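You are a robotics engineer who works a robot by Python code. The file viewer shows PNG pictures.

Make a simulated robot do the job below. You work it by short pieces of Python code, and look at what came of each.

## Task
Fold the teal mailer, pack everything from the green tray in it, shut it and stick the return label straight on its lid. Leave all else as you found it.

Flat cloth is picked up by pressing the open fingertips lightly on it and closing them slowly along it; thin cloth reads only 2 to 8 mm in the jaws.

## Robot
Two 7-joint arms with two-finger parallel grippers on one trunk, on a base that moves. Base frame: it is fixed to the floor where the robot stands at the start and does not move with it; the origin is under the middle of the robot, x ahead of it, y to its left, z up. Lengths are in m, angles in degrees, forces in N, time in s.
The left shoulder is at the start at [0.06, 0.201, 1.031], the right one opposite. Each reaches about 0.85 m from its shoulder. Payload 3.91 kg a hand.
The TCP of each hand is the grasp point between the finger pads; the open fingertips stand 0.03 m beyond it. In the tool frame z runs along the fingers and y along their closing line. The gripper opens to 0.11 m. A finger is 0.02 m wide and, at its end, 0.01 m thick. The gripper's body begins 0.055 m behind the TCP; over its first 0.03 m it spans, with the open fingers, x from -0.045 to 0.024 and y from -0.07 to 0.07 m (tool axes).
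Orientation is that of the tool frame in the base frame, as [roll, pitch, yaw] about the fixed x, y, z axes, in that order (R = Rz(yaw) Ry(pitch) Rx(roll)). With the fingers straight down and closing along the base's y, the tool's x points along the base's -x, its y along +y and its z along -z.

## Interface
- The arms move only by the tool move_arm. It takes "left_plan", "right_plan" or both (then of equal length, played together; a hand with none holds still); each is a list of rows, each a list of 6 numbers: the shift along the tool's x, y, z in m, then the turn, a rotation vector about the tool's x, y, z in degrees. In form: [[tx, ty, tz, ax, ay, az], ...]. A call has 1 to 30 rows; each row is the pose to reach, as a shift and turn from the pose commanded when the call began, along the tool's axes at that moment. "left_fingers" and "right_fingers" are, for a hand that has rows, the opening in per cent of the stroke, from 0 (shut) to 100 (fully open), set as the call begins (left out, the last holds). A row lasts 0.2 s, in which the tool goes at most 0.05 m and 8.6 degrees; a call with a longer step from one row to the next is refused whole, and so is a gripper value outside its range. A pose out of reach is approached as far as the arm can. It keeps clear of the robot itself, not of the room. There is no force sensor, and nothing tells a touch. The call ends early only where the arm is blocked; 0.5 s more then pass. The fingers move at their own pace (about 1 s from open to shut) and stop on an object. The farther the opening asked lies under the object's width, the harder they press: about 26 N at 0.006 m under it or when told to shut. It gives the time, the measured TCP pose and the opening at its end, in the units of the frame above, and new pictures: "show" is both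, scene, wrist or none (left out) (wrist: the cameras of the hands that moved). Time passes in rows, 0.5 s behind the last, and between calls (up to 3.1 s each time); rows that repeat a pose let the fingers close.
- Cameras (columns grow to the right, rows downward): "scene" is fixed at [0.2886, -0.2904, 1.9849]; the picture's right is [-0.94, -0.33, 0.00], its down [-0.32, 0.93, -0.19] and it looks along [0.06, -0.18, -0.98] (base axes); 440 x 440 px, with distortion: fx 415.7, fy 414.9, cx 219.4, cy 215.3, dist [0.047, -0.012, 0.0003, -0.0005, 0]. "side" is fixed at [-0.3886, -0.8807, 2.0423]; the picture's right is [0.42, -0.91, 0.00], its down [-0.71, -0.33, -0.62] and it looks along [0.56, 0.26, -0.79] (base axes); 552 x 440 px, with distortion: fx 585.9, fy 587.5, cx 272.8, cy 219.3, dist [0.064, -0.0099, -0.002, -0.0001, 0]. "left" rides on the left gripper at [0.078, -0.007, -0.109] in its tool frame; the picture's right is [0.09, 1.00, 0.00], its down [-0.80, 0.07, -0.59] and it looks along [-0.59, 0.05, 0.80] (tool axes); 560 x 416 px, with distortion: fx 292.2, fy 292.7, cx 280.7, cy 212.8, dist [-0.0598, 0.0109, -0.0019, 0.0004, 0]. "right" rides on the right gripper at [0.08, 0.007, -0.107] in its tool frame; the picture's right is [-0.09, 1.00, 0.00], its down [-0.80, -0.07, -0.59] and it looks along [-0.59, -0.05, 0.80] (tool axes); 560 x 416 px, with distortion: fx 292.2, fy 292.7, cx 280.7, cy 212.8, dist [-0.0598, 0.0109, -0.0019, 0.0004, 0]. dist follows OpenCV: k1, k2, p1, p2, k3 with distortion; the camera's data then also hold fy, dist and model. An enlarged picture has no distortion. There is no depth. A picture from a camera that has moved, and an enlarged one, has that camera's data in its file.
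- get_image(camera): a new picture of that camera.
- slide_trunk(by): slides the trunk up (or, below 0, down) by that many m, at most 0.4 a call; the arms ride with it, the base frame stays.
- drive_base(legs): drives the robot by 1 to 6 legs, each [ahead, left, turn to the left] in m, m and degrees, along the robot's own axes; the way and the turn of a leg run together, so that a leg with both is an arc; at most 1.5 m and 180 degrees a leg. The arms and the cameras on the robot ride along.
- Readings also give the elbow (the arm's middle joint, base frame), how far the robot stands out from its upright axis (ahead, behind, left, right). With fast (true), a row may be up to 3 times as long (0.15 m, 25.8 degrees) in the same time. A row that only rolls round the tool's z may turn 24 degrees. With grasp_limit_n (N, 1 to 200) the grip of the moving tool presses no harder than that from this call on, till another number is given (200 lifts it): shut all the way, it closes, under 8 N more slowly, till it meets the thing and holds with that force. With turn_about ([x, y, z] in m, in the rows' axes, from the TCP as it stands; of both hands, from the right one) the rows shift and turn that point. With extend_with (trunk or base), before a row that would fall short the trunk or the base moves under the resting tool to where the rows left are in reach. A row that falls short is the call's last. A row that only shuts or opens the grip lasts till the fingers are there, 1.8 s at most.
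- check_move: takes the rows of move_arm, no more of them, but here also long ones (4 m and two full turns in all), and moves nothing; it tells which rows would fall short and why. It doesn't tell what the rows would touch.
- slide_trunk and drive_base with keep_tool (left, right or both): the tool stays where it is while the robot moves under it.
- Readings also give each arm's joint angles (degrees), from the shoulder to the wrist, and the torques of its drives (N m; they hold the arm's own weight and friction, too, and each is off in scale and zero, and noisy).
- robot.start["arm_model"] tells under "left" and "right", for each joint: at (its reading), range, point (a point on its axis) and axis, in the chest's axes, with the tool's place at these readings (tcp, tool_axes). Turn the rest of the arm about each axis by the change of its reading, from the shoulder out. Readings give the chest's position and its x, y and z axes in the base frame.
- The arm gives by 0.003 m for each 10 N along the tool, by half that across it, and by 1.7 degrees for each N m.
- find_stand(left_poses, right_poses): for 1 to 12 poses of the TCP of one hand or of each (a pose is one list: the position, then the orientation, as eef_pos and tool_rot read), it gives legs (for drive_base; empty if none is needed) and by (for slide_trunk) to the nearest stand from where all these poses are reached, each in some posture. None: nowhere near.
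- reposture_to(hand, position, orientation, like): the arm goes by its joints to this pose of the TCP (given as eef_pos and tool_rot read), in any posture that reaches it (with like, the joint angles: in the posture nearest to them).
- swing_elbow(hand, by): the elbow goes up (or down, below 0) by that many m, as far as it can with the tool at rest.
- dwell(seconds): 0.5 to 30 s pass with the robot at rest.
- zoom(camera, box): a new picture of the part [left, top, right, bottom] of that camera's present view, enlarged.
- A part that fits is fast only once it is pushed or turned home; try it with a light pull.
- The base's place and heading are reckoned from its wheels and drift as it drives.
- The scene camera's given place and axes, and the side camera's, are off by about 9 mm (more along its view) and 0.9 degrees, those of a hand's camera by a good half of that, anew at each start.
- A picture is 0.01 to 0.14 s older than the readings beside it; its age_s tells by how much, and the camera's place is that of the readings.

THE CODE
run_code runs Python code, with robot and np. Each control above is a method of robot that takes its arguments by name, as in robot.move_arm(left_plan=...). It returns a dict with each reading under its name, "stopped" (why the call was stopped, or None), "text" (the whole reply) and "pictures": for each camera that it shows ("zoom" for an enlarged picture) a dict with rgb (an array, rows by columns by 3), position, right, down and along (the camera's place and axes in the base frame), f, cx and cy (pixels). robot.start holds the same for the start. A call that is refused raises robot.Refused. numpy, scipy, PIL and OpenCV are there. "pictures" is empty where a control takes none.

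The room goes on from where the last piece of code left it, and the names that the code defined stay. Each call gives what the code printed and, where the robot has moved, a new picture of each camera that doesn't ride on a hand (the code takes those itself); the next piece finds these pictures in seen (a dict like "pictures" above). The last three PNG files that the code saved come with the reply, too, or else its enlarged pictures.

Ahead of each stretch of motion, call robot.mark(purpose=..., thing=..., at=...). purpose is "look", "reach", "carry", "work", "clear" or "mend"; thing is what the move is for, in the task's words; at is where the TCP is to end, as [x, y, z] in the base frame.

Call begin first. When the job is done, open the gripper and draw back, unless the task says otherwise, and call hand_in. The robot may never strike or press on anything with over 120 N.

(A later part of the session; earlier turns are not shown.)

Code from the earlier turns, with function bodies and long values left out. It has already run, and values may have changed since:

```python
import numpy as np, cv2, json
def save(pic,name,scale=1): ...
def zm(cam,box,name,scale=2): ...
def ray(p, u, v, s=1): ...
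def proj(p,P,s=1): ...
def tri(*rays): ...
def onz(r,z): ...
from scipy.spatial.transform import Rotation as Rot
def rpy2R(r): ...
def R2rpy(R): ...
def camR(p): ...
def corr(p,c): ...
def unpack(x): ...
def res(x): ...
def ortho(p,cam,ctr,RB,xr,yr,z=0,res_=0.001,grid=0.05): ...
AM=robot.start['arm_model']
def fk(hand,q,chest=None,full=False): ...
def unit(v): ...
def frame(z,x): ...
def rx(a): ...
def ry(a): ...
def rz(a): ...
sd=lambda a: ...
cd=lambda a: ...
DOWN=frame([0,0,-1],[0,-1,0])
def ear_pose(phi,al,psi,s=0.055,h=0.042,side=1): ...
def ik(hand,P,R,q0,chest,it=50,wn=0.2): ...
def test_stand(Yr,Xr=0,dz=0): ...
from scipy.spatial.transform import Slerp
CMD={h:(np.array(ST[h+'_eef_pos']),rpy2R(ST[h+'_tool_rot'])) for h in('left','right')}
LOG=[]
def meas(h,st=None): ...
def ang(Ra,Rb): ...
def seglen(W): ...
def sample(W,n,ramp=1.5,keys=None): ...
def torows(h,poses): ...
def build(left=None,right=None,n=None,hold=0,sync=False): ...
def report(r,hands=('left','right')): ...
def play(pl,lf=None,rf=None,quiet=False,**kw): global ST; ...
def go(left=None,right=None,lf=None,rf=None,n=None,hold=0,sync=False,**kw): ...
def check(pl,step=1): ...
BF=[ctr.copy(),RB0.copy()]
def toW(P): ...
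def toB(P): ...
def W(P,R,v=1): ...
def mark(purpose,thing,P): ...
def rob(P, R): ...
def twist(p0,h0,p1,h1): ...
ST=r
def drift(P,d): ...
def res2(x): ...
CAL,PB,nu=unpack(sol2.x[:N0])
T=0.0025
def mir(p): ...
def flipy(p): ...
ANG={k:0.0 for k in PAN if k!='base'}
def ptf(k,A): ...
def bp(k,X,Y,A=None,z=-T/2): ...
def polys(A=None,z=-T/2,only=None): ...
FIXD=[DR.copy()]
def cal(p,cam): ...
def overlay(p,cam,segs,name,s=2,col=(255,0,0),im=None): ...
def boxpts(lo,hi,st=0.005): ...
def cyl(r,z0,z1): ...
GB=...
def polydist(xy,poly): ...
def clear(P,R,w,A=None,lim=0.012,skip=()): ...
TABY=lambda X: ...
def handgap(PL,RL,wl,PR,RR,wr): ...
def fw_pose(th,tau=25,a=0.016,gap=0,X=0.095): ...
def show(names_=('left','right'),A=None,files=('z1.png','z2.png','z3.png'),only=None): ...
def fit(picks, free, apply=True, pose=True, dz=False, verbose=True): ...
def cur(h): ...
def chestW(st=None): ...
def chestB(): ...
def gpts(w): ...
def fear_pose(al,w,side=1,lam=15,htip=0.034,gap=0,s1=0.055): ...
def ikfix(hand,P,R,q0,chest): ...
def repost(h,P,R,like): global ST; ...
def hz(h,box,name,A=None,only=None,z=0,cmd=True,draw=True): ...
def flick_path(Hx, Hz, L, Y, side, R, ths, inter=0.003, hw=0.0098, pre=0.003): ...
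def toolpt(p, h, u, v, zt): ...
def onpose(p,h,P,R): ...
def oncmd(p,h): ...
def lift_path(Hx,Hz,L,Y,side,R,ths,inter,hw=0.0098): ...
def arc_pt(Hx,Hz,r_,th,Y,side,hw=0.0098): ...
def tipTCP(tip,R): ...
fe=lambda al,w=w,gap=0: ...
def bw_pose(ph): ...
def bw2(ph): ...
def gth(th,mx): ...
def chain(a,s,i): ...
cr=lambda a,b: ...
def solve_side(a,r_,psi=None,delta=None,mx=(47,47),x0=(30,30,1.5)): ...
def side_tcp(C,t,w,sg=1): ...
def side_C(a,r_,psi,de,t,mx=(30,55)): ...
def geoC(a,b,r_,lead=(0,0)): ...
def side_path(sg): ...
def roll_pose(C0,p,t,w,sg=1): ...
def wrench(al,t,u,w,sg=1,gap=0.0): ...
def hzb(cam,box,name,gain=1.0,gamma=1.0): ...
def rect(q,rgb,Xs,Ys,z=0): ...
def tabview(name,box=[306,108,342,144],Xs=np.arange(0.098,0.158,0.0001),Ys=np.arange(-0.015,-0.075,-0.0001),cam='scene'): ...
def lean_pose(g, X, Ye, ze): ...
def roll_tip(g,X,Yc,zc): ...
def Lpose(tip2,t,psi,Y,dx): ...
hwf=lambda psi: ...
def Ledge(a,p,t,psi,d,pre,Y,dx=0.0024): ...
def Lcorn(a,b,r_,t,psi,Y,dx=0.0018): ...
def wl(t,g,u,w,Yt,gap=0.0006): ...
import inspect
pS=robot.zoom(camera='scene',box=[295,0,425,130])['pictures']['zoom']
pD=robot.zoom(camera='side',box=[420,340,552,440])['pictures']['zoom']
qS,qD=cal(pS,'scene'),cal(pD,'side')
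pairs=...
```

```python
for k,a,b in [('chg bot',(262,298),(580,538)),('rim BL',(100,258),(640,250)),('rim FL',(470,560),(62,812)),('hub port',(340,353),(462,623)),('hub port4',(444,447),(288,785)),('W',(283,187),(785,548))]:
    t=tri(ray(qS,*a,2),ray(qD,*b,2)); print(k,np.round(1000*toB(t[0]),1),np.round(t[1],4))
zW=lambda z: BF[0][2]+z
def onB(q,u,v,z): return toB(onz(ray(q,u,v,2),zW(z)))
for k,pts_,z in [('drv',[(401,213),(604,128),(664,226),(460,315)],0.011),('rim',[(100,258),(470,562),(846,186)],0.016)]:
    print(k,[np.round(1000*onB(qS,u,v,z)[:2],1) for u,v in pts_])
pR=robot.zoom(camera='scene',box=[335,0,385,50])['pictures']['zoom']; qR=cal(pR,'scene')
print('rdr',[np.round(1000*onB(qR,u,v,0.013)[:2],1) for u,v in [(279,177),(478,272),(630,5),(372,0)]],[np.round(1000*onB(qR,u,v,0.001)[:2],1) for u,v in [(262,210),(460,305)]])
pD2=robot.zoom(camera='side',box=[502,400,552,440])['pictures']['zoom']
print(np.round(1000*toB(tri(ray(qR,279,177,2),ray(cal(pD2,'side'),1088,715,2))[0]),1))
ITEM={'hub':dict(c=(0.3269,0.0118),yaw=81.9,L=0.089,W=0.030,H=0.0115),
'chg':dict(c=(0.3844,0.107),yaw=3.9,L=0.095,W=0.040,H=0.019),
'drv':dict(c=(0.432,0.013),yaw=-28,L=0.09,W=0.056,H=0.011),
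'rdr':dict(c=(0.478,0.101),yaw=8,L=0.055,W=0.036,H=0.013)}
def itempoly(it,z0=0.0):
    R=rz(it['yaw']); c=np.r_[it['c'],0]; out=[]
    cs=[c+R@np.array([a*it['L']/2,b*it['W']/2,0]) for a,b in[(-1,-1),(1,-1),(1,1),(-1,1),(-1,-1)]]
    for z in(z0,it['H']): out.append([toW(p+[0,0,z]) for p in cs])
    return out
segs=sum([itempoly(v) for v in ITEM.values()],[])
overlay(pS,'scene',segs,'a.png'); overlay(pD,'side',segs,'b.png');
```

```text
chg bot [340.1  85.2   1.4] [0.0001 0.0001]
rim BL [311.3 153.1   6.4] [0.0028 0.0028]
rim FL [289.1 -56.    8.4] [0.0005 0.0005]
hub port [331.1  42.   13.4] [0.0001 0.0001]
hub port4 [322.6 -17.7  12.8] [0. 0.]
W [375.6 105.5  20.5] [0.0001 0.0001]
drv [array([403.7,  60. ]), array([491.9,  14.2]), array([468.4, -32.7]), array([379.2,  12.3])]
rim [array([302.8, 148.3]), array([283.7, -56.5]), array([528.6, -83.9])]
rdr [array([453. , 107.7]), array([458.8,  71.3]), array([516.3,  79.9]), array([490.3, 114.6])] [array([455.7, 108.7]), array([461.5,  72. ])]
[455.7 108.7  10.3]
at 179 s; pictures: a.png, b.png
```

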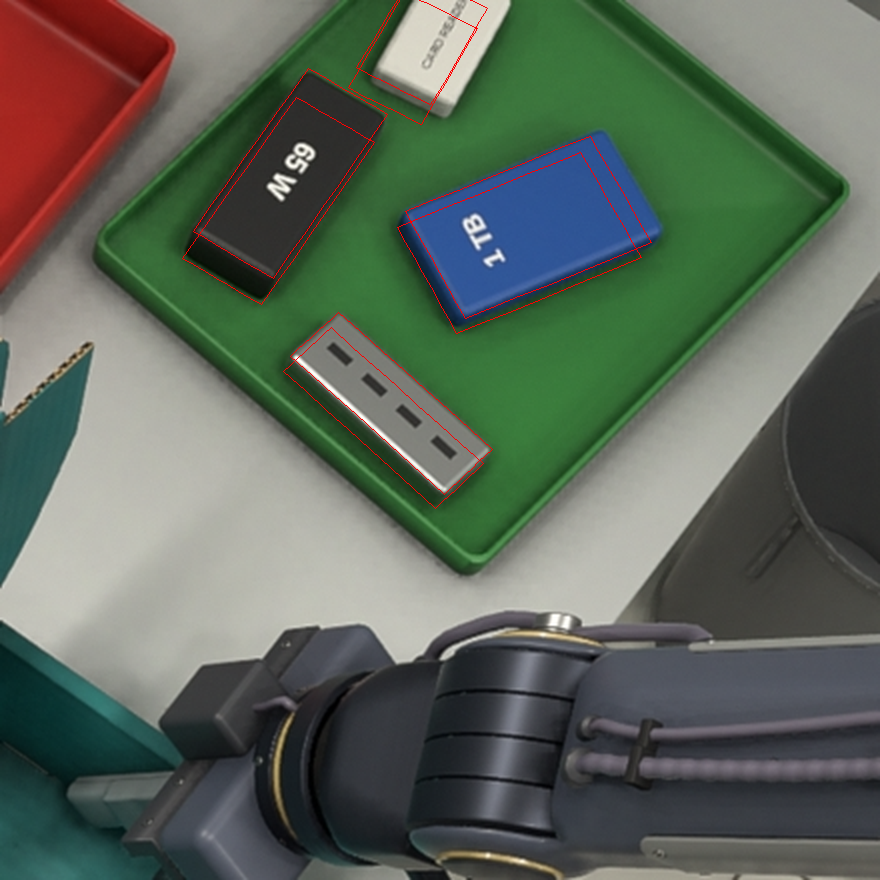

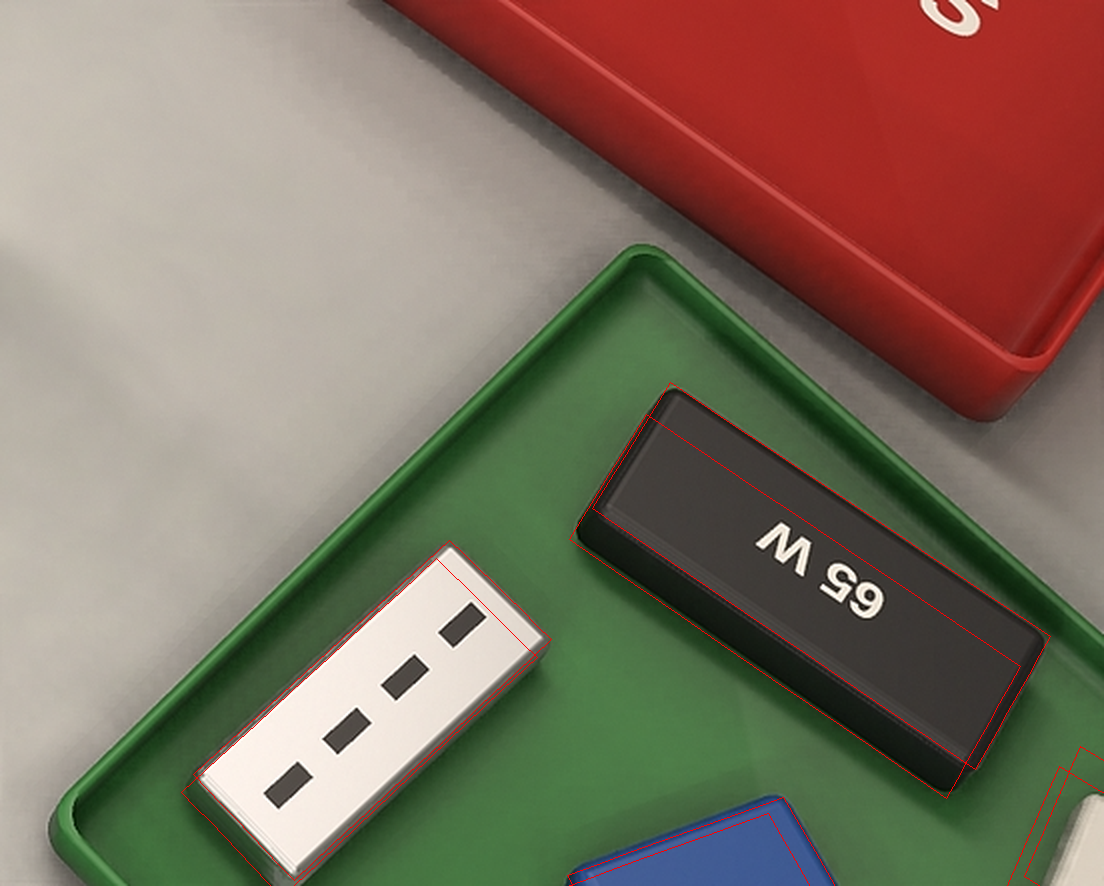

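```python
ITEM={'hub':dict(c=(0.3269,0.0119),yaw=81.9,L=0.090,W=0.030,H=0.0125),
'chg':dict(c=(0.3844,0.107),yaw=3.9,L=0.095,W=0.040,H=0.0205),
'drv':dict(c=(0.4358,0.0135),yaw=-27.2,L=0.100,W=0.054,H=0.0125),
'rdr':dict(c=(0.486,0.0945),yaw=9,L=0.060,W=0.037,H=0.0125)}
def on_panel(k,Xmm,Ymm,zdir,xdir,A,off=0.0):
    Rk,tk=ptf(k,A); R=frame(np.r_[zdir,0],np.r_[xdir,0]); return Rk@np.array([Xmm/1000,Ymm/1000,-T/2+off])+tk,Rk@R
def tuckL(tau,gam=25,X=-97,u=40,lid=0,back=0):
    A=dict(ANG,tuck=tau,lid=lid); P,R=on_panel('tuck',X,287.7+u,(cd(gam),-sd(gam)),(sd(gam),cd(gam)),A); return P-back*R[:,2],R,A
def flap(sg,phi,lid,beta=25,d=56,s=128,tuck=48,back=0,cam=1):
    k='dR' if sg>0 else 'dL'; A=dict(ANG,tuck=tuck,lid=lid,dR=phi,dL=phi)
    P,R=on_panel(k,sg*(105+d),142.5+s,(-sg*sd(beta),-cd(beta)),(cam*sg*cd(beta),-cam*sd(beta)),A); return P-back*R[:,2],R,A
def pick(name,hy,g=15,zc=0.003,along=0.0):
    it=ITEM[name]; R=rz(hy)@rx(g)@DOWN; c=np.r_[it['c'],0]+rz(hy)@np.array([0,along,0])
    tip=c+np.array([0,0,zc+0.01*sd(g)])+rz(hy)@np.array([0,0.002,0]); return tip-0.03*R[:,2],R
def ikpath(h,poses,q0,chest,pr=True):
    q=q0; out=[]
    for P,R in poses:
        q,e1,e2,pp=ik(h,P,R,q,chest); out.append((q,e1,e2,pp))
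        if pr: print(h,np.round(P*1000),np.round(q),'e %.1f %.1f'%(e1*1000,e2),'elbow',np.round(pp[3],2),'wr',np.round(pp[5],2))
    return out
ch=chestB(); qL=ST['left_joint angles']; qR_=ST['right_joint angles']
for dz,dy in[(0,0),(0.09,0),(0.05,0.05)]:
    c=(ch[0]+[0,dy,dz],ch[1]); print('--- trunk',dz,'fwd',dy)
    ikpath('left',[tuckL(t)[:2] for t in(0,35,70,108)],qL,c)
    ikpath('right',[pick('drv',62.8),pick('hub',-8.1),pick('chg',-86.1),pick('rdr',-81)],qR_,c)
    for sg,h,q in((1,'right',qR_),(-1,'left',qL)):
        ikpath(h,[flap(sg,ph,l)[:2] for ph,l in[(0,0),(45,0),(92,0),(92,28),(92,55)]],q,c)
for t in(0,35,70,90,108): P,R,A=tuckL(t); print(t,clear(P,R,0.02,A,lim=0.02))
for b,d,s in[(25,56,128),(30,56,122),(35,56,120),(25,58,120)]:
  print(b,d,s)
  for ph,l in[(0,0),(45,0),(92,0),(92,55),(92,62)]: P,R,A=flap(1,ph,l,b,d,s); print('  ',ph,l,clear(P,R,0.016,A,lim=0.02,skip=('dR',)))
```

```text
[ -9.  37.   1.  63.  -4.  70. -39.] e 0.0 0.0 elbow [ 0.25 -0.3   0.42] wr [0.21 0.01 0.39]
right [103.  36. 199.] [-21.  34.   3.  73. -29.  64.  28.] e 0.0 0.0 elbow [ 0.22 -0.32  0.44] wr [ 0.1  -0.03  0.39]
right [103. -21. 163.] [-20.  20.   5. 113. -82.  31.  82.] e 0.0 0.0 elbow [ 0.25 -0.39  0.46] wr [ 0.1  -0.17  0.3 ]
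right [103. -53. 107.] [   3.   36.   27.  135. -154.   70.  141.] e 0.0 0.0 elbow [ 0.29 -0.3   0.4 ] wr [ 0.1  -0.25  0.16]
left [-161.   92.  194.] [ -1.  49.   3.  38.   3.  96. -81.] e 0.0 0.0 elbow [-0.28 -0.2   0.36] wr [-0.25  0.11  0.38]
left [-145.   53.  198.] [ -8.  30.   1.  72.  -6.  65. -32.] e 0.0 0.0 elbow [-0.29 -0.29  0.43] wr [-0.21  0.01  0.39]
left [-103.   36.  199.] [-20.  31.   3.  77. -32.  65.  37.] e 0.0 0.0 elbow [-0.26 -0.3   0.44] wr [-0.1  -0.03  0.39]
left [-103.  -21.  163.] [-22.  19.   6. 115. -84.  39.  91.] e 0.0 0.0 elbow [-0.29 -0.36  0.46] wr [-0.1  -0.17  0.3 ]
left [-103.  -53.  107.] [  -8.   37.   21.  136. -142.   77.  145.] e 0.0 0.0 elbow [-0.28 -0.26  0.41] wr [-0.1  -0.25  0.16]
--- trunk 0.09 fwd 0
left [-97.  97. 251.] [ 8. 51.  4. 55. 42. 80. 82.] e 0.0 0.0 elbow [-0.31 -0.19  0.43] wr [-0.28  0.1   0.34]
left [-97.  74. 246.] [ 8. 40.  2. 79. 56. 60. 36.] e 0.0 0.0 elbow [-0.33 -0.24  0.47] wr [-0.28  0.03  0.32]
left [-97.  57. 228.] [ 11.  39.   1.  94.  80.  56. -21.] e 0.0 0.0 elbow [-0.34 -0.25  0.47] wr [-0.28 -0.02  0.27]
left [-97.  55. 202.] [ 16.  48.   3.  95.  94.  69. -74.] e 0.0 0.0 elbow [-0.35 -0.21  0.43] wr [-0.28 -0.03  0.18]
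right [441.  11.  35.] [ 28.  54.  -0.  56.  -3.  62. -95.] e 0.0 0.0 elbow [ 0.38 -0.26  0.38] wr [ 0.49 -0.01  0.23]
right [326.   6.  35.] [  5.  45. -12.  88. -16.  29.   2.] e 0.0 0.0 elbow [ 0.29 -0.26  0.46] wr [ 0.32 -0.05  0.23]
right [379. 107.  35.] [  7.  69.  -8.  38. -29.  67.  82.] e 0.0 0.0 elbow [ 0.27 -0.19  0.34] wr [0.33 0.1  0.23]
right [480.  94.  35.] [ 17.  71.  -5.  27. -29.  69.  65.] e 0.0 0.0 elbow [ 0.32 -0.2   0.31] wr [0.43 0.09 0.23]
right [161.  92. 194.] [ -1.  61.   4.  34.   2.  92. -89.] e 0.0 0.0 elbow [ 0.25 -0.2   0.4 ] wr [0.25 0.11 0.38]
right [145.  53. 198.] [ -6.  40.   1.  73.  -4.  56. -42.] e 0.0 0.0 elbow [ 0.26 -0.28  0.49] wr [0.21 0.01 0.39]
right [103.  36. 199.] [-18.  38.   1.  82. -32.  50.  32.] e 0.0 0.0 elbow [ 0.22 -0.3   0.51] wr [ 0.1  -0.03  0.39]
right [103. -21. 163.] [-62.  44. -54. 118. -15.  -9.  35.] e 0.0 0.0 elbow [ 0.07 -0.37  0.54] wr [ 0.1  -0.17  0.3 ]
right [103. -53. 107.] [-18.  53.  -4. 132.  16. -78. -15.] e 0.0 0.0 elbow [ 0.19 -0.24  0.46] wr [ 0.1  -0.25  0.16]
left [-161.   92.  194.] [  3.  51.   4.  51.   3.  82. -85.] e 0.0 0.0 elbow [-0.29 -0.19  0.44] wr [-0.25  0.11  0.38]
left [-145.   53.  198.] [ -5.  34.   0.  81.  -6.  51. -35.] e 0.0 0.0 elbow [-0.3  -0.27  0.51] wr [-0.21  0.01  0.39]
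left [-103.   36.  199.] [-17.  35.   1.  87. -36.  51.  42.] e 0.0 0.0 elbow [-0.25 -0.27  0.52] wr [-0.1  -0.03  0.39]
left [-103.  -21.  163.] [ -16.   30.    7.  121. -110.   39.  118.] e 0.0 0.0 elbow [-0.27 -0.29  0.53] wr [-0.1  -0.17  0.3 ]
left [-103.  -53.  107.] [  -5.   56.   15.  133. -155.   90.  153.] e 0.0 0.0 elbow [-0.25 -0.18  0.42] wr [-0.1  -0.25  0.16]
--- trunk 0.05 fwd 0.05
left [-97.  97. 251.] [ 6. 40.  3. 69. 44. 78. 81.] e 0.0 0.0 elbow [-0.32 -0.19  0.44] wr [-0.28  0.1   0.34]
left [-97.  74. 246.] [ 6. 29.  1. 90. 57. 60. 36.] e 0.0 0.0 elbow [-0.33 -0.24  0.47] wr [-0.28  0.03  0.32]
left [-97.  57. 228.] [  9.  28.   0. 104.  81.  56. -21.] e 0.0 0.0 elbow [-0.34 -0.25  0.47] wr [-0.28 -0.02  0.27]
left [-97.  55. 202.] [ 14.  38.   2. 107.  96.  70. -76.] e 0.0 0.0 elbow [-0.35 -0.2   0.43] wr [-0.28 -0.03  0.18]
right [441.  11.  35.] [ 28.  43.  -2.  70.  -1.  59. -97.] e 0.0 0.0 elbow [ 0.37 -0.25  0.4 ] wr [ 0.49 -0.01  0.23]
right [326.   6.  35.] [  5.  34. -12.  99. -20.  29.   4.] e 0.0 0.0 elbow [ 0.3  -0.26  0.46] wr [ 0.32 -0.05  0.23]
right [379. 107.  35.] [  5.  55.  -9.  58. -31.  61.  85.] e 0.0 0.0 elbow [ 0.28 -0.17  0.37] wr [0.33 0.1  0.23]
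right [480.  94.  35.] [ 17.  56.  -6.  51. -30.  61.  68.] e 0.0 0.0 elbow [ 0.33 -0.19  0.35] wr [0.43 0.09 0.23]
right [161.  92. 194.] [ -2.  47.   4.  52.   2.  87. -88.] e 0.0 0.0 elbow [ 0.26 -0.2   0.42] wr [0.25 0.11 0.38]
right [145.  53. 198.] [ -7.  30.   2.  82.  -4.  57. -40.] e 0.0 0.0 elbow [ 0.27 -0.28  0.48] wr [0.21 0.01 0.39]
right [103.  36. 199.] [-20.  29.   3.  90. -33.  54.  35.] e 0.0 0.0 elbow [ 0.23 -0.29  0.5 ] wr [ 0.1  -0.03  0.39]
right [103. -21. 163.] [ -18.   20.    7.  126. -104.   32.  107.] e 0.0 0.0 elbow [ 0.26 -0.34  0.51] wr [ 0.1  -0.17  0.3 ]
right [103. -53. 107.] [   0.   47.   22.  143. -160.   87.  148.] e 0.0 0.0 elbow [ 0.27 -0.2   0.42] wr [ 0.1  -0.25  0.16]
left [-161.   92.  194.] [  1.  39.   3.  64.   3.  79. -83.] e 0.0 0.0 elbow [-0.31 -0.19  0.44] wr [-0.25  0.11  0.38]
left [-145.   53.  198.] [ -7.  24.   1.  90.  -7.  53. -31.] e 0.0 0.0 elbow [-0.31 -0.27  0.49] wr [-0.21  0.01  0.39]
left [-103.   36.  199.] [-19.  26.   4.  94. -37.  55.  46.] e 0.0 0.0 elbow [-0.28 -0.27  0.5 ] wr [-0.1  -0.03  0.39]
left [-103.  -21.  163.] [-22.  20.   8. 127. -99.  41. 112.] e 0.0 0.0 elbow [-0.29 -0.3   0.51] wr [-0.1  -0.17  0.3 ]
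left [-103.  -53.  107.] [  -9.   50.   20.  143. -145.   95.  154.] e 0.0 0.0 elbow [-0.24 -0.16  0.42] wr [-0.1  -0.25  0.16]
0 {('fp', 'tuck'): np.float64(8.7), ('fm', 'tuck'): np.float64(8.7)}
35 {('fp', 'lid'): np.float64(19.7), ('fp', 'tuck'): np.float64(8.7), ('fm', 'tuck'): np.float64(8.8)}
70 {('fp', 'lid'): np.float64(19.3), ('fp', 'tuck'): np.float64(8.7), ('fm', 'tuck'): np.float64(8.7)}
90 {('fp', 'lid'): np.float64(17.0), ('fp', 'tuck'): np.float64(8.7), ('fm', 'lid'): np.float64(19.7), ('fm', 'tuck'): np.float64(8.7)}
108 {('body', 'dL'): np.float64(11.9), ('fp', 'lid'): np.float64(9.9), ('fp', 'tuck'): np.float64(8.8), ('fm', 'lid'): np.float64(19.6), ('fm', 'tuck'): np.float64(8.7)}
25 56 128
   0 0 {}
   45 0 {}
   92 0 {('body', 'tuck'): np.float64(5.9)}
   92 55 {('body', 'tuck'): np.float64(5.9), ('fm', 'sR'): np.float64(19.9)}
   92 62 {('body', 'tuck'): np.float64(5.9), ('fp', 'fw'): np.float64(16.2), ('fp', 'sR'): np.float64(16.1), ('fp', 'iR'): np.float64(15.5), ('fm', 'fw'): np.float64(15.6), ('fm', 'eFR'): np.float64(11.5), ('fm', 'oR'): np.float64(8.4), ('fm', 'sR'): np.float64(6.7), ('fm', 'iR'): np.float64(7.8)}
30 56 122
   0 0 {}
   45 0 {}
   92 0 {('body', 'tuck'): np.float64(4.3)}
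   92 55 {('body', 'tuck'): np.float64(4.3), ('fm', 'sR'): np.float64(18.4), ('fm', 'iR'): np.float64(19.6)}
   92 62 {('body', 'tuck'): np.float64(4.3), ('fp', 'fw'): np.float64(11.6), ('fp', 'sR'): np.float64(15.7), ('fp', 'iR'): np.float64(15.0), ('fm', 'fw'): np.float64(11.0), ('fm', 'eFR'): np.float64(10.7), ('fm', 'oR'): np.float64(7.6), ('fm', 'sR'): np.float64(6.0), ('fm', 'iR'): np.float64(7.1)}
35 56 120
   0 0 {}
   45 0 {}
   92 0 {('body', 'tuck'): np.float64(6.1)}
   92 55 {('body', 'tuck'): np.float64(6.1), ('fm', 'sR'): np.float64(19.6)}
   92 62 {('body', 'tuck'): np.float64(6.1), ('fp', 'fw'): np.float64(8.2), ('fp', 'sR'): np.float64(16.3), ('fp', 'iR'): np.float64(15.7), ('fm', 'fw'): np.float64(7.6), ('fm', 'eFR'): np.float64(9.9), ('fm', 'oR'): np.float64(7.2), ('fm', 'sR'): np.float64(5.6), ('fm', 'iR'): np.float64(6.8)}
25 58 120
   0 0 {}
   45 0 {}
   92 0 {('body', 'tuck'): np.float64(0.0)}
   92 55 {('body', 'tuck'): np.float64(0.0), ('fp', 'sR'): np.float64(19.9), ('fp', 'iR'): np.float64(19.9), ('fm', 'eFR'): np.float64(19.9), ('fm', 'oR'): np.float64(15.0), ('fm', 'sR'): np.float64(13.3), ('fm', 'iR'): np.float64(14.4)}
   92 62 {('body', 'tuck'): np.float64(0.0), ('fp', 'fw'): np.float64(10.9), ('fp', 'eFR'): np.float64(18.1), ('fp', 'sR'): np.float64(14.6), ('fp', 'iR'): np.float64(13.4), ('fm', 'fw'): np.float64(10.3), ('fm', 'eFR'): np.float64(6.3), ('fm', 'oR'): np.float64(2.3), ('fm', 'sR'): np.float64(0.7), ('fm', 'iR'): np.float64(1.8)}
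at 179 s; pictures: none, as the robot has not moved
```

```python
def slerpR(Ra,Rb,t): return Slerp([0,1],Rot.from_matrix([Ra,Rb]))([t]).as_matrix()[0]
def toBp(p): return toB(p[0]),BF[1].T@p[1]
P0,R0=cur('left'); Pa,Ra,_=tuckL(0,back=0.045); Pg,Rg,_=tuckL(0)
wp=[W(P0+[0,-0.003,0.065],R0,0.8),W([-0.135,0.005,0.17],slerpR(R0,Ra,0.25)),W([-0.16,0.05,0.255],slerpR(R0,Ra,0.68)),W(Pa,Ra),W(Pg,Rg,0.55)]
plT=build(left=wp)
print(len(plT['left']))
for p in plT['left']:
    P,R=toBp(p); print(np.round(P*1000),{k:float(v) for k,v in clear(P,R,0.03,lim=0.02).items()})
o=ikpath('left',[toBp(p) for p in plT['left'][::3]]+[tuckL(t,lid=l)[:2] for t,l in[(0,0),(30,8),(70,14),(108,18)]],ST['left_joint angles'],chestB())
check(plT)
```

```text
23
[-112.    2.   50.] {('body', 'eFL'): 18.4, ('body', 'oL'): 16.0, ('body', 'sL'): 14.0, ('body', 'iL'): 15.2, ('fp', 'eBL'): 12.5, ('fp', 'eFL'): 12.5, ('fp', 'oL'): 9.2, ('fp', 'sL'): 10.4, ('fp', 'iL'): 16.0, ('fm', 'base'): 19.2, ('fm', 'eBL'): 15.0, ('fm', 'eFL'): 15.0, ('fm', 'oL'): 18.3, ('fm', 'sL'): 12.6, ('fm', 'iL'): 11.5}
[-112.    0.   80.] {('fp', 'eBL'): 12.5, ('fp', 'eFL'): 16.8, ('fp', 'oL'): 9.2, ('fp', 'sL'): 10.4, ('fp', 'iL'): 16.0, ('fm', 'eBL'): 15.0, ('fm', 'eFL'): 18.6, ('fm', 'oL'): 18.3, ('fm', 'sL'): 12.6, ('fm', 'iL'): 11.5}
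[-113.   -1.  108.] {('fp', 'oL'): 14.2, ('fp', 'sL'): 14.2, ('fp', 'iL'): 19.3, ('fm', 'sL'): 14.6, ('fm', 'iL'): 14.4}
[-118.    1.  123.] {}
[-124.    2.  138.] {}
[-129.    3.  153.] {}
[-134.    5.  168.] {}
[-138.   10.  180.] {}
[-141.   16.  191.] {}
[-145.   22.  203.] {}
[-148.   28.  214.] {}
[-151.   34.  225.] {}
[-155.   40.  236.] {}
[-158.   46.  248.] {}
[-159.   53.  256.] {}
[-155.   62.  259.] {}
[-151.   71.  261.] {('fm', 'tuck'): 17.3}
[-147.   79.  264.] {('fm', 'tuck'): 13.0}
[-143.   88.  267.] {('fm', 'tuck'): 11.8}
[-139.   97.  269.] {('fp', 'tuck'): 19.5, ('fm', 'tuck'): 15.3}
[-122.   98.  263.] {('fp', 'tuck'): 13.8, ('fm', 'tuck'): 13.7}
[-104.   98.  254.] {('fp', 'tuck'): 13.8, ('fm', 'tuck'): 13.7}
[-97.  97. 251.] {('fp', 'tuck'): 13.8, ('fm', 'tuck'): 13.7}
left [-112.    2.   50.] [-23.  33.  -8. 109. -69.  26.  77.] e 0.0 0.0 elbow [-0.24 -0.29  0.44] wr [-0.11 -0.11  0.22]
left [-118.    1.  123.] [-15.  25.   4. 101. -45.  40.  56.] e 0.0 0.0 elbow [-0.29 -0.32  0.45] wr [-0.13 -0.09  0.3 ]
left [-134.    5.  168.] [-11.  24.   3.  88. -20.  56.  46.] e 0.0 0.0 elbow [-0.3  -0.32  0.45] wr [-0.17 -0.05  0.36]
left [-145.   22.  203.] [-7. 29.  2. 72. -3. 73. 48.] e 0.0 0.0 elbow [-0.3  -0.29  0.43] wr [-0.21  0.    0.39]
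left [-155.   40.  236.] [-1. 35.  2. 56. 10. 88. 58.] e 0.0 0.0 elbow [-0.31 -0.26  0.41] wr [-0.26  0.05  0.41]
left [-155.   62.  259.] [ 4. 42.  6. 44. 22. 96. 74.] e 0.0 0.0 elbow [-0.31 -0.23  0.38] wr [-0.3   0.08  0.4 ]
left [-143.   88.  267.] [ 8. 47.  8. 39. 34. 95. 90.] e 0.0 0.0 elbow [-0.32 -0.21  0.36] wr [-0.32  0.1   0.37]
left [-104.   98.  254.] [ 6. 48.  6. 45. 40. 87. 94.] e 0.0 0.0 elbow [-0.31 -0.21  0.35] wr [-0.29  0.11  0.34]
left [-97.  97. 251.] [ 5. 48.  6. 46. 40. 86. 94.] e 0.0 0.0 elbow [-0.31 -0.21  0.36] wr [-0.28  0.1   0.34]
left [-97.  52. 245.] [ 5. 30.  2. 80. 54. 62. 43.] e 0.0 0.0 elbow [-0.33 -0.29  0.42] wr [-0.28  0.    0.32]
left [-97.  19. 218.] [  8.  26.   1. 102.  86.  58. -33.] e 0.0 0.0 elbow [-0.34 -0.3   0.43] wr [-0.28 -0.07  0.23]
left [-97.  14. 188.] [ 14.  38.   4. 103.  96.  75. -89.] e 0.0 0.0 elbow [-0.35 -0.25  0.38] wr [-0.28 -0.06  0.14]
every row is in reach
at 179 s; pictures: scene, side
```

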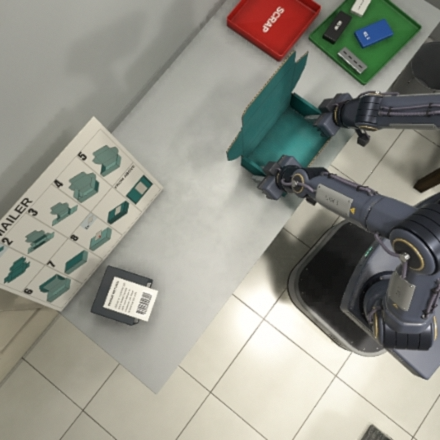

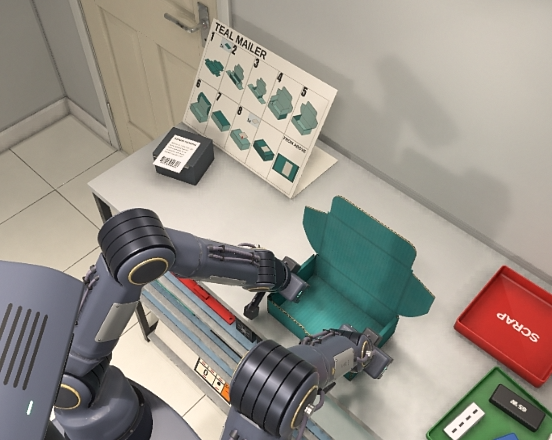

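```python
wp[0]=W(P0+[0,-0.003,0.065],R0,0.55)
mark('reach','tuck flap of the teal mailer',toW(Pg))
r=go(left=wp,lf=30,grasp_limit_n=200)
p=hz('left',[0,0,560,416],'a.png',only=['tuck','lid','dL','dR'])
p=hz('side',[250,150,450,360],'b.png')
```

```text
t 184.6 stopped None
left B [-98.3  98.9 252.2] meas-cmd mm [-1.3  1.7  1.1] deg [ 0.05 -0.19  0.12] w 0.0328 q [-2.3, 47.8, -12.8, 46.0, 54.5, 90.9, 89.5] tau [-6.07, -18.59, 1.7, -5.97, 0.91, 0.01, -0.19]
right B [111.   -7.3  35. ] meas-cmd mm [-0.3  0.4 10.8] deg [-1.6  -0.11  0.17] w 0.009 q [-41.6, 40.2, -33.8, 108.7, -22.0, 8.6, 29.6] tau [-0.74, -2.07, 2.12, 1.91, 0.17, 0.71, 0.02]
chest [-0.2555, -0.5298, 1.031]
at 185 s; pictures: scene, side, a.png, b.png
```

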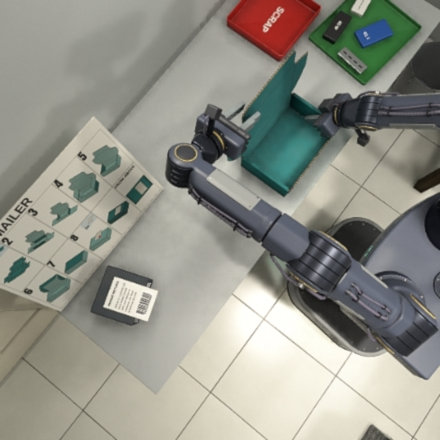

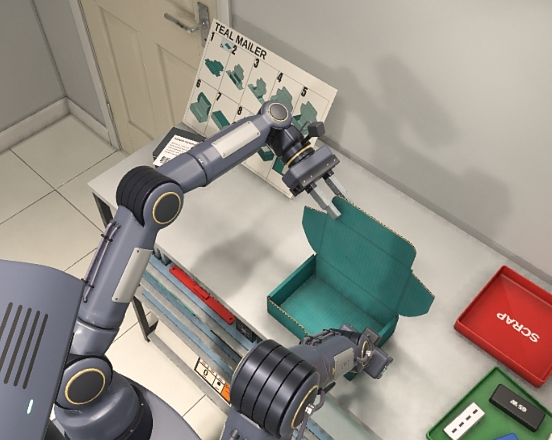

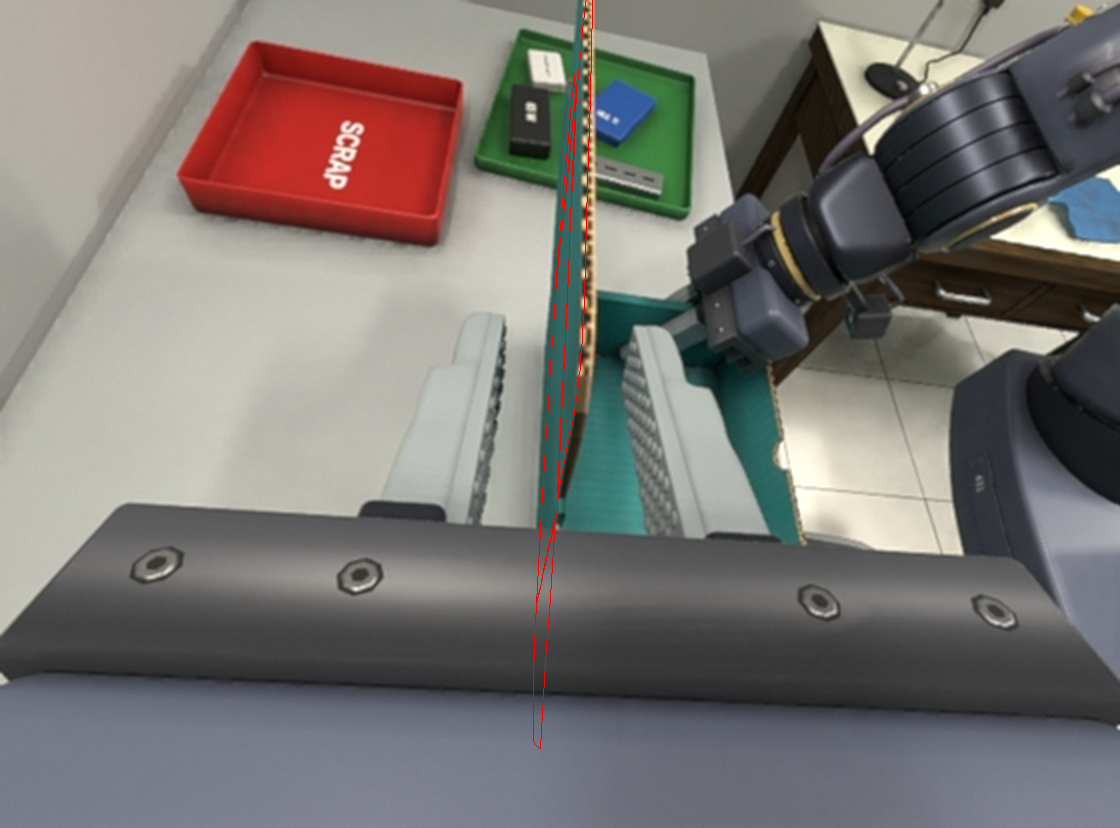

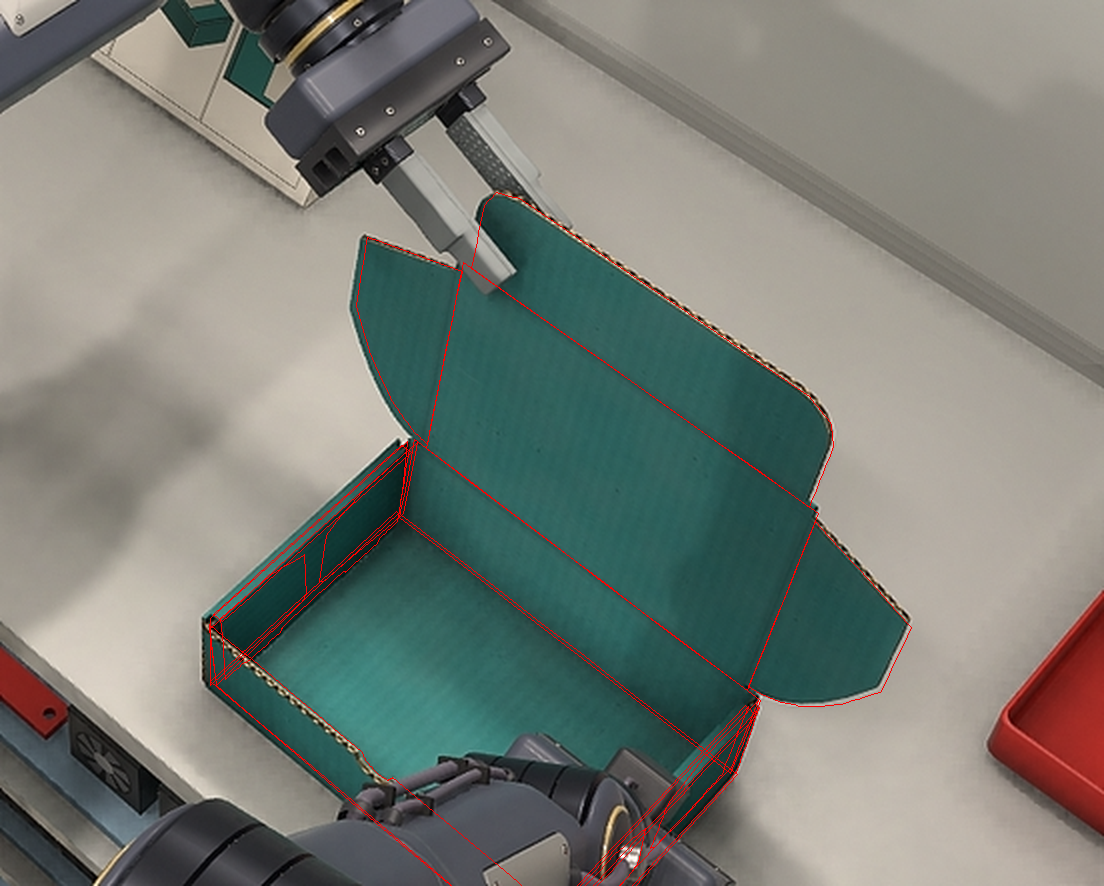

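```python
path=[(t,18*min(1,t/70)**0.8) for t in np.linspace(0,106,12)[1:]]
wp=[W(*tuckL(t,lid=l)[:2]) for t,l in path]
pl=build(left=wp); pl['left']=[CMD['left']]*3+pl['left']; print(len(pl['left']))
mark('work','tuck flap of the teal mailer',wp[-1][0])
r=play(pl,lf=0)
A=dict(ANG,tuck=106,lid=18)
p=hz('left',[0,0,560,416],'a.png',A=A,only=['tuck','lid','dL','dR'])
p1=hz('side',[250,170,450,380],'b.png',A=A)
p2=hz('scene',[200,50,350,200],'c.png',A=A)
```

```text
22
t 190.1 stopped None
left B [-97.   13.4 189.7] meas-cmd mm [-0.   0.1  0.7] deg [ 0.14 -0.04  0.7 ] w 0.0026 q [12.7, 36.9, 1.8, 104.4, 97.7, 74.9, -87.3] tau [-2.6, -14.13, 1.62, -2.86, 0.14, 0.49, -0.26]
right B [110.7  -7.2  34.9] meas-cmd mm [-0.6  0.5 10.7] deg [-1.8  -0.11  0.17] w 0.009 q [-41.2, 40.3, -33.5, 108.5, -22.1, 8.9, 29.5] tau [-0.54, -2.13, 1.38, 1.74, 0.16, 0.67, 0.08]
chest [-0.256, -0.5297, 1.0313]
at 190 s; pictures: scene, side, a.png, b.png, c.png
```

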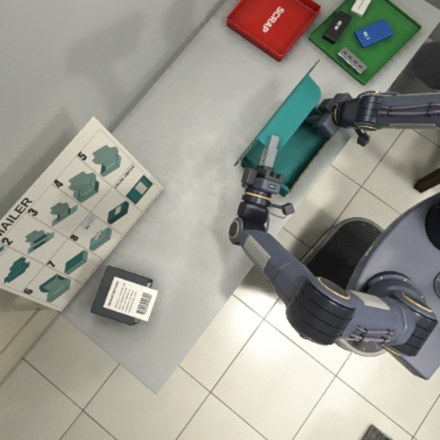

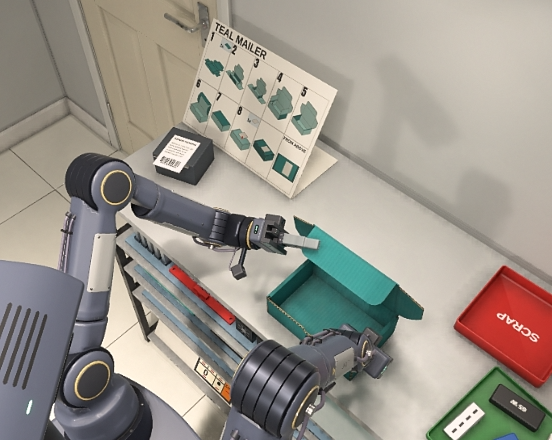

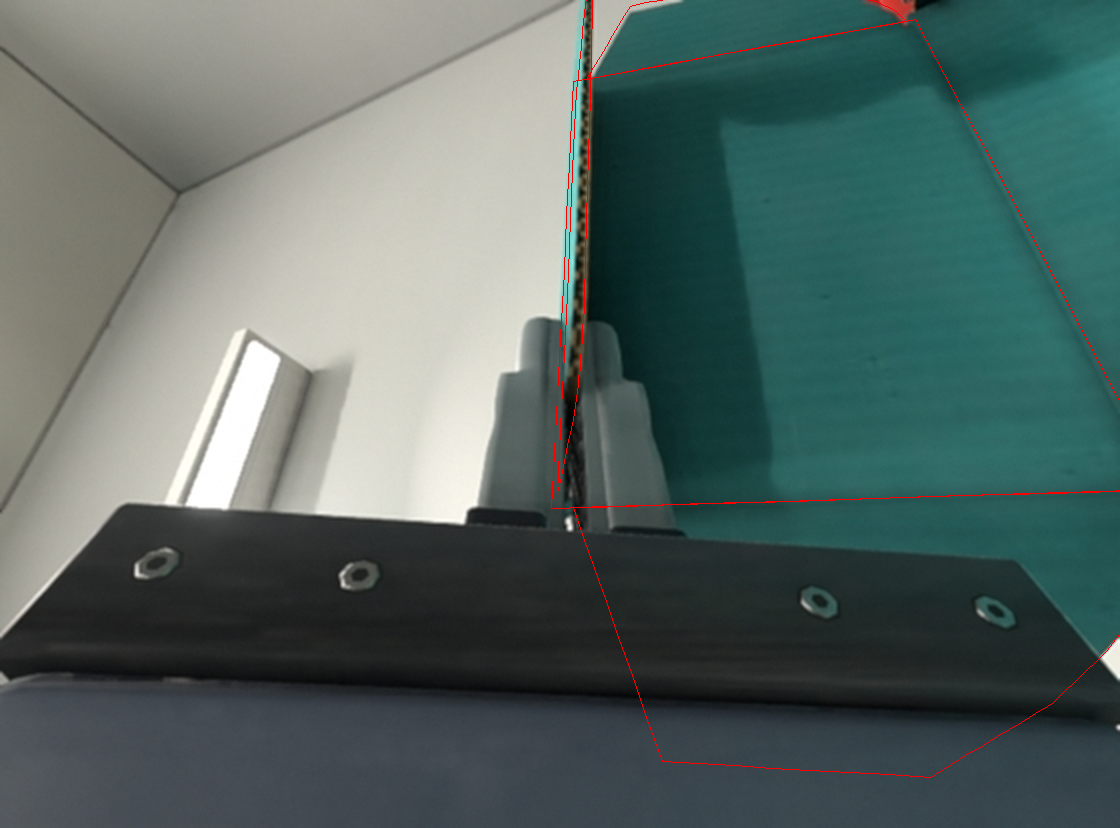

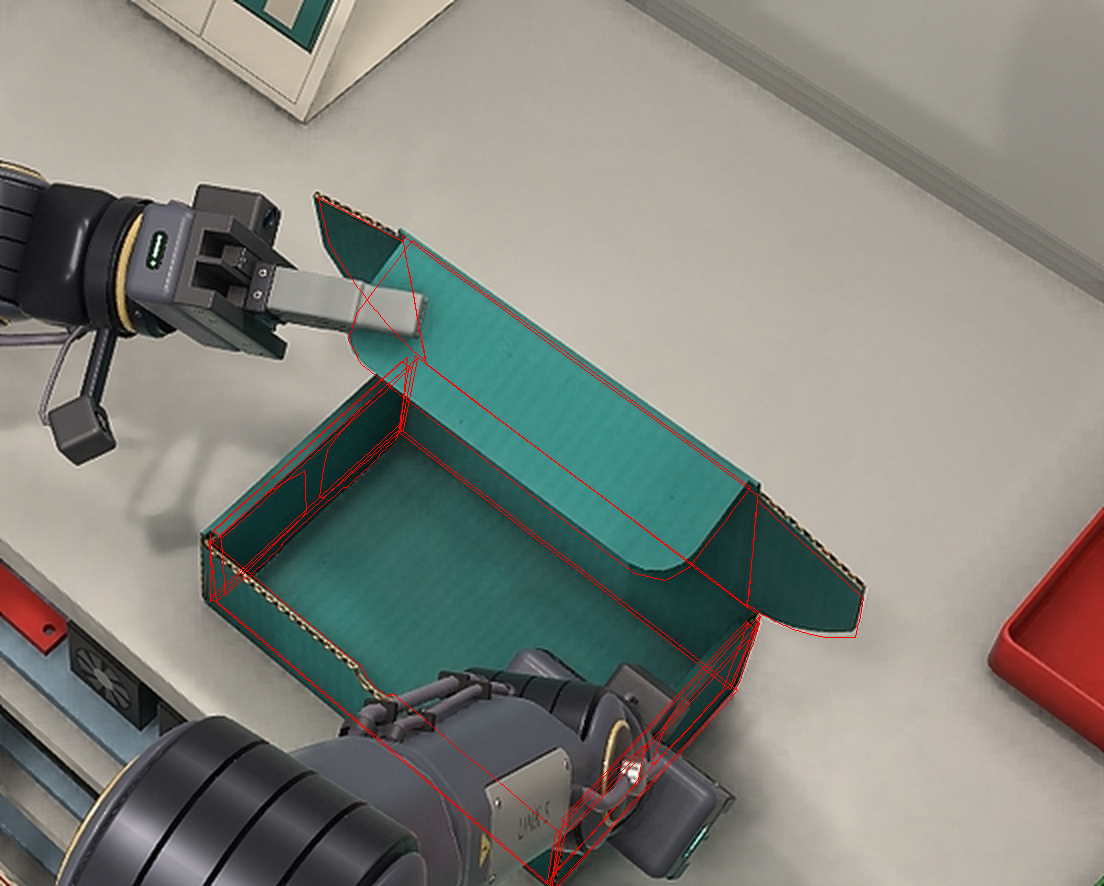

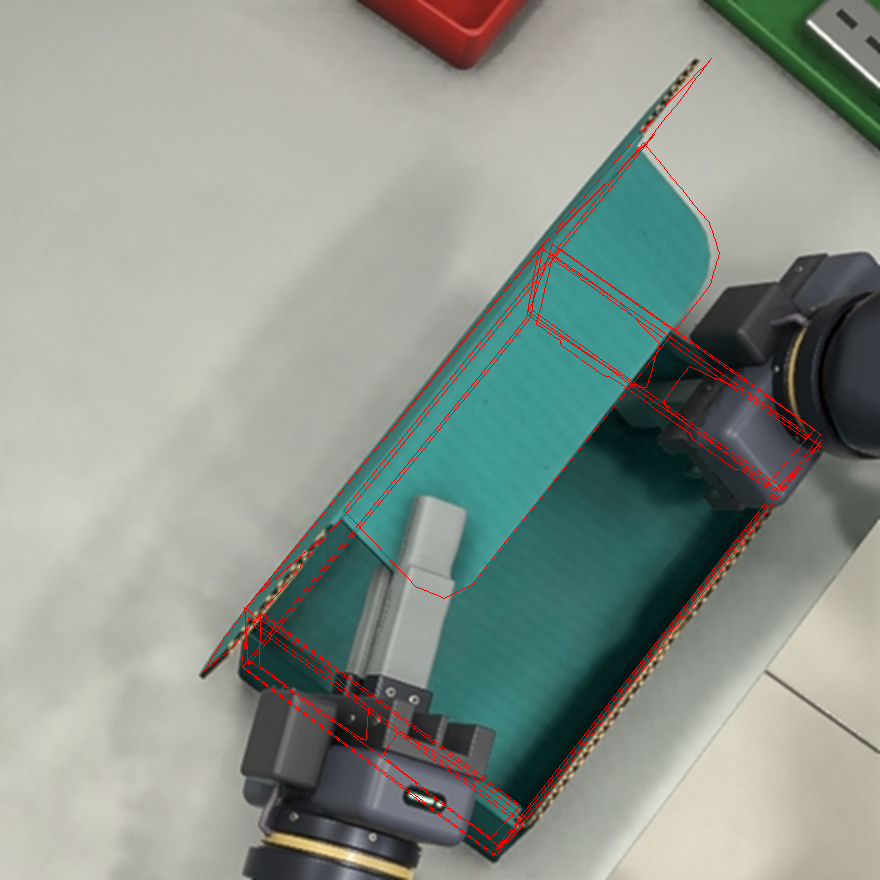

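```python
wp=[W(*tuckL(t,lid=l)[:2]) for t,l in [(92,14),(77,9.5),(62,4.5),(48,0)]]
mark('work','tuck flap of the teal mailer',wp[-1][0])
r=go(left=wp,quiet=True)
Pw_,Rw_,_=tuckL(48,back=0.075)
Pr,Rr=lean_pose(33,0.1118,-0.058,0.0725)
mark('clear','tuck flap and right wall of the teal mailer',toW(Pw_))
plL=build(left=[W(Pw_,Rw_)],n=4)['left']; plR=build(right=[W(Pr,Rr)],n=4)['right']
r=play({'left':[CMD['left']]*3+plL,'right':[CMD['right']]*2+plR+[plR[-1]]},lf=25,rf=30)
p1=hz('side',[250,170,450,380],'b.png',A=dict(ANG,tuck=48))
p=hzb('right',[0,0,560,416],'a.png')
```

```text
t 195.8 stopped None
left B [-164.8   44.9  262.9] meas-cmd mm [ 0.2  0.  -1. ] deg [-0.06  0.03  0.27] w 0.0273 q [4.0, 25.0, -10.0, 81.3, 60.8, 71.0, 29.0] tau [-4.29, -14.2, 2.42, -5.53, 0.95, 0.12, -0.26]
right B [111.1  -8.5  39.1] meas-cmd mm [-0.7 -0.6 -0.3] deg [ 0.   -0.17 -0.03] w 0.0331 q [-42.5, 39.9, -34.6, 108.5, -21.5, 9.9, 29.9] tau [-4.11, -10.83, 0.29, -4.8, -0.05, -0.56, 0.01]
chest [-0.2535, -0.5285, 1.0299]
at 196 s; pictures: scene, side, b.png, a.png
```

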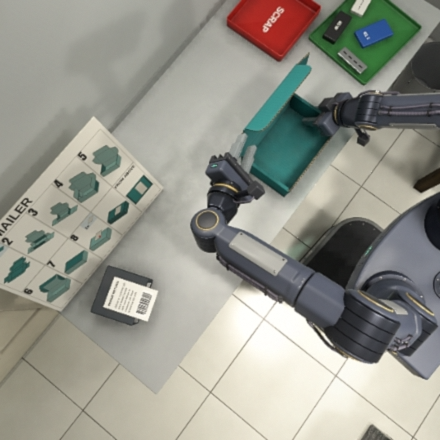

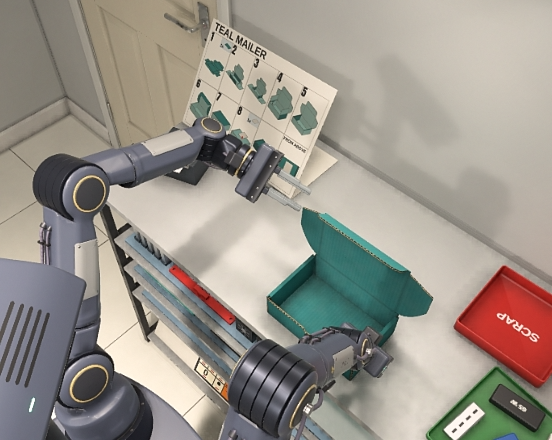

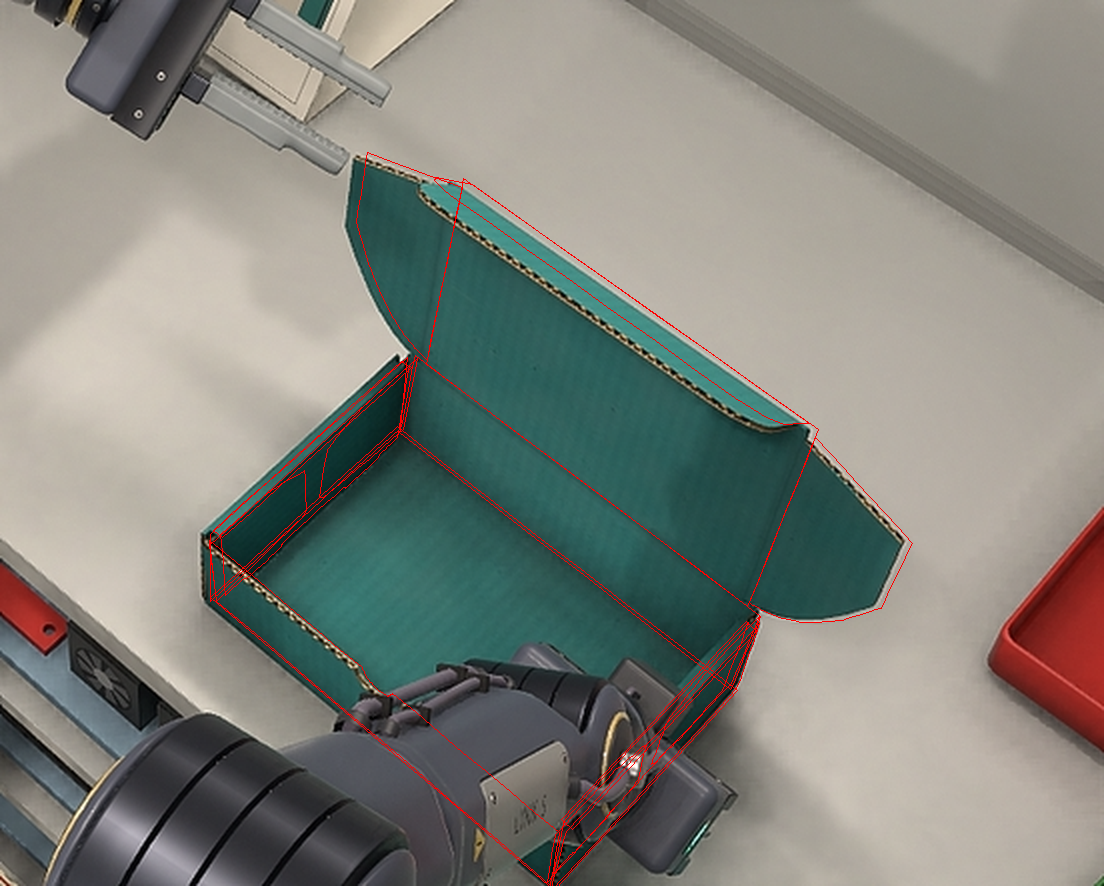

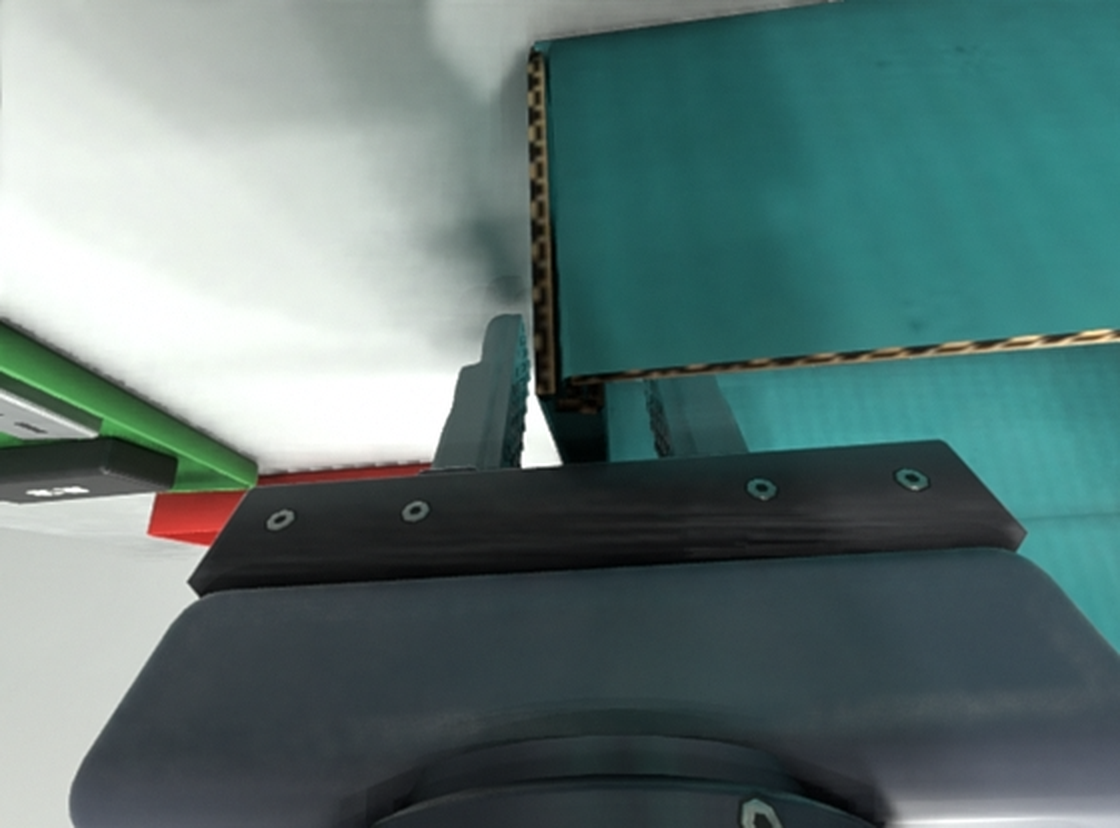

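```python
def slide(by):
    global ST
    r=robot.slide_trunk(by=by); ST=r
    for h in CMD: CMD[h]=(CMD[h][0]+np.array([0,0,by]),CMD[h][1])
    LOG.append((r['time_s'],dict(CMD),{k:v for k,v in r.items() if k!='pictures'})); report(r); return r
mark('clear','right wall of the teal mailer',CMD['right'][0]+[0,0,0.09])
r=slide(0.09)
p1=hz('side',[250,170,450,380],'a.png',A=dict(ANG,tuck=55,lid=2))
p2=hz('scene',[200,50,350,200],'b.png',A=dict(ANG,tuck=55,lid=2))
```

```text
t 197.5 stopped None
left B [-164.9   45.6  353.5] meas-cmd mm [ 0.   0.7 -0.4] deg [-0.06  0.03  0.27] w 0.0273 q [2.5, 25.0, -12.1, 81.2, 61.5, 71.6, 29.0] tau [-4.52, -14.08, 2.08, -5.89, 0.8, 0.28, -0.16]
right B [111.3  -6.  127.5] meas-cmd mm [-0.5  1.9 -1.9] deg [ 0.   -0.17 -0.03] w 0.0331 q [-42.0, 39.6, -33.9, 108.4, -23.6, 10.2, 31.8] tau [-4.34, -11.58, -0.13, -4.75, -0.08, -0.45, -0.01]
chest [-0.2538, -0.5293, 1.1195]
at 197 s; pictures: scene, side, a.png, b.png
```

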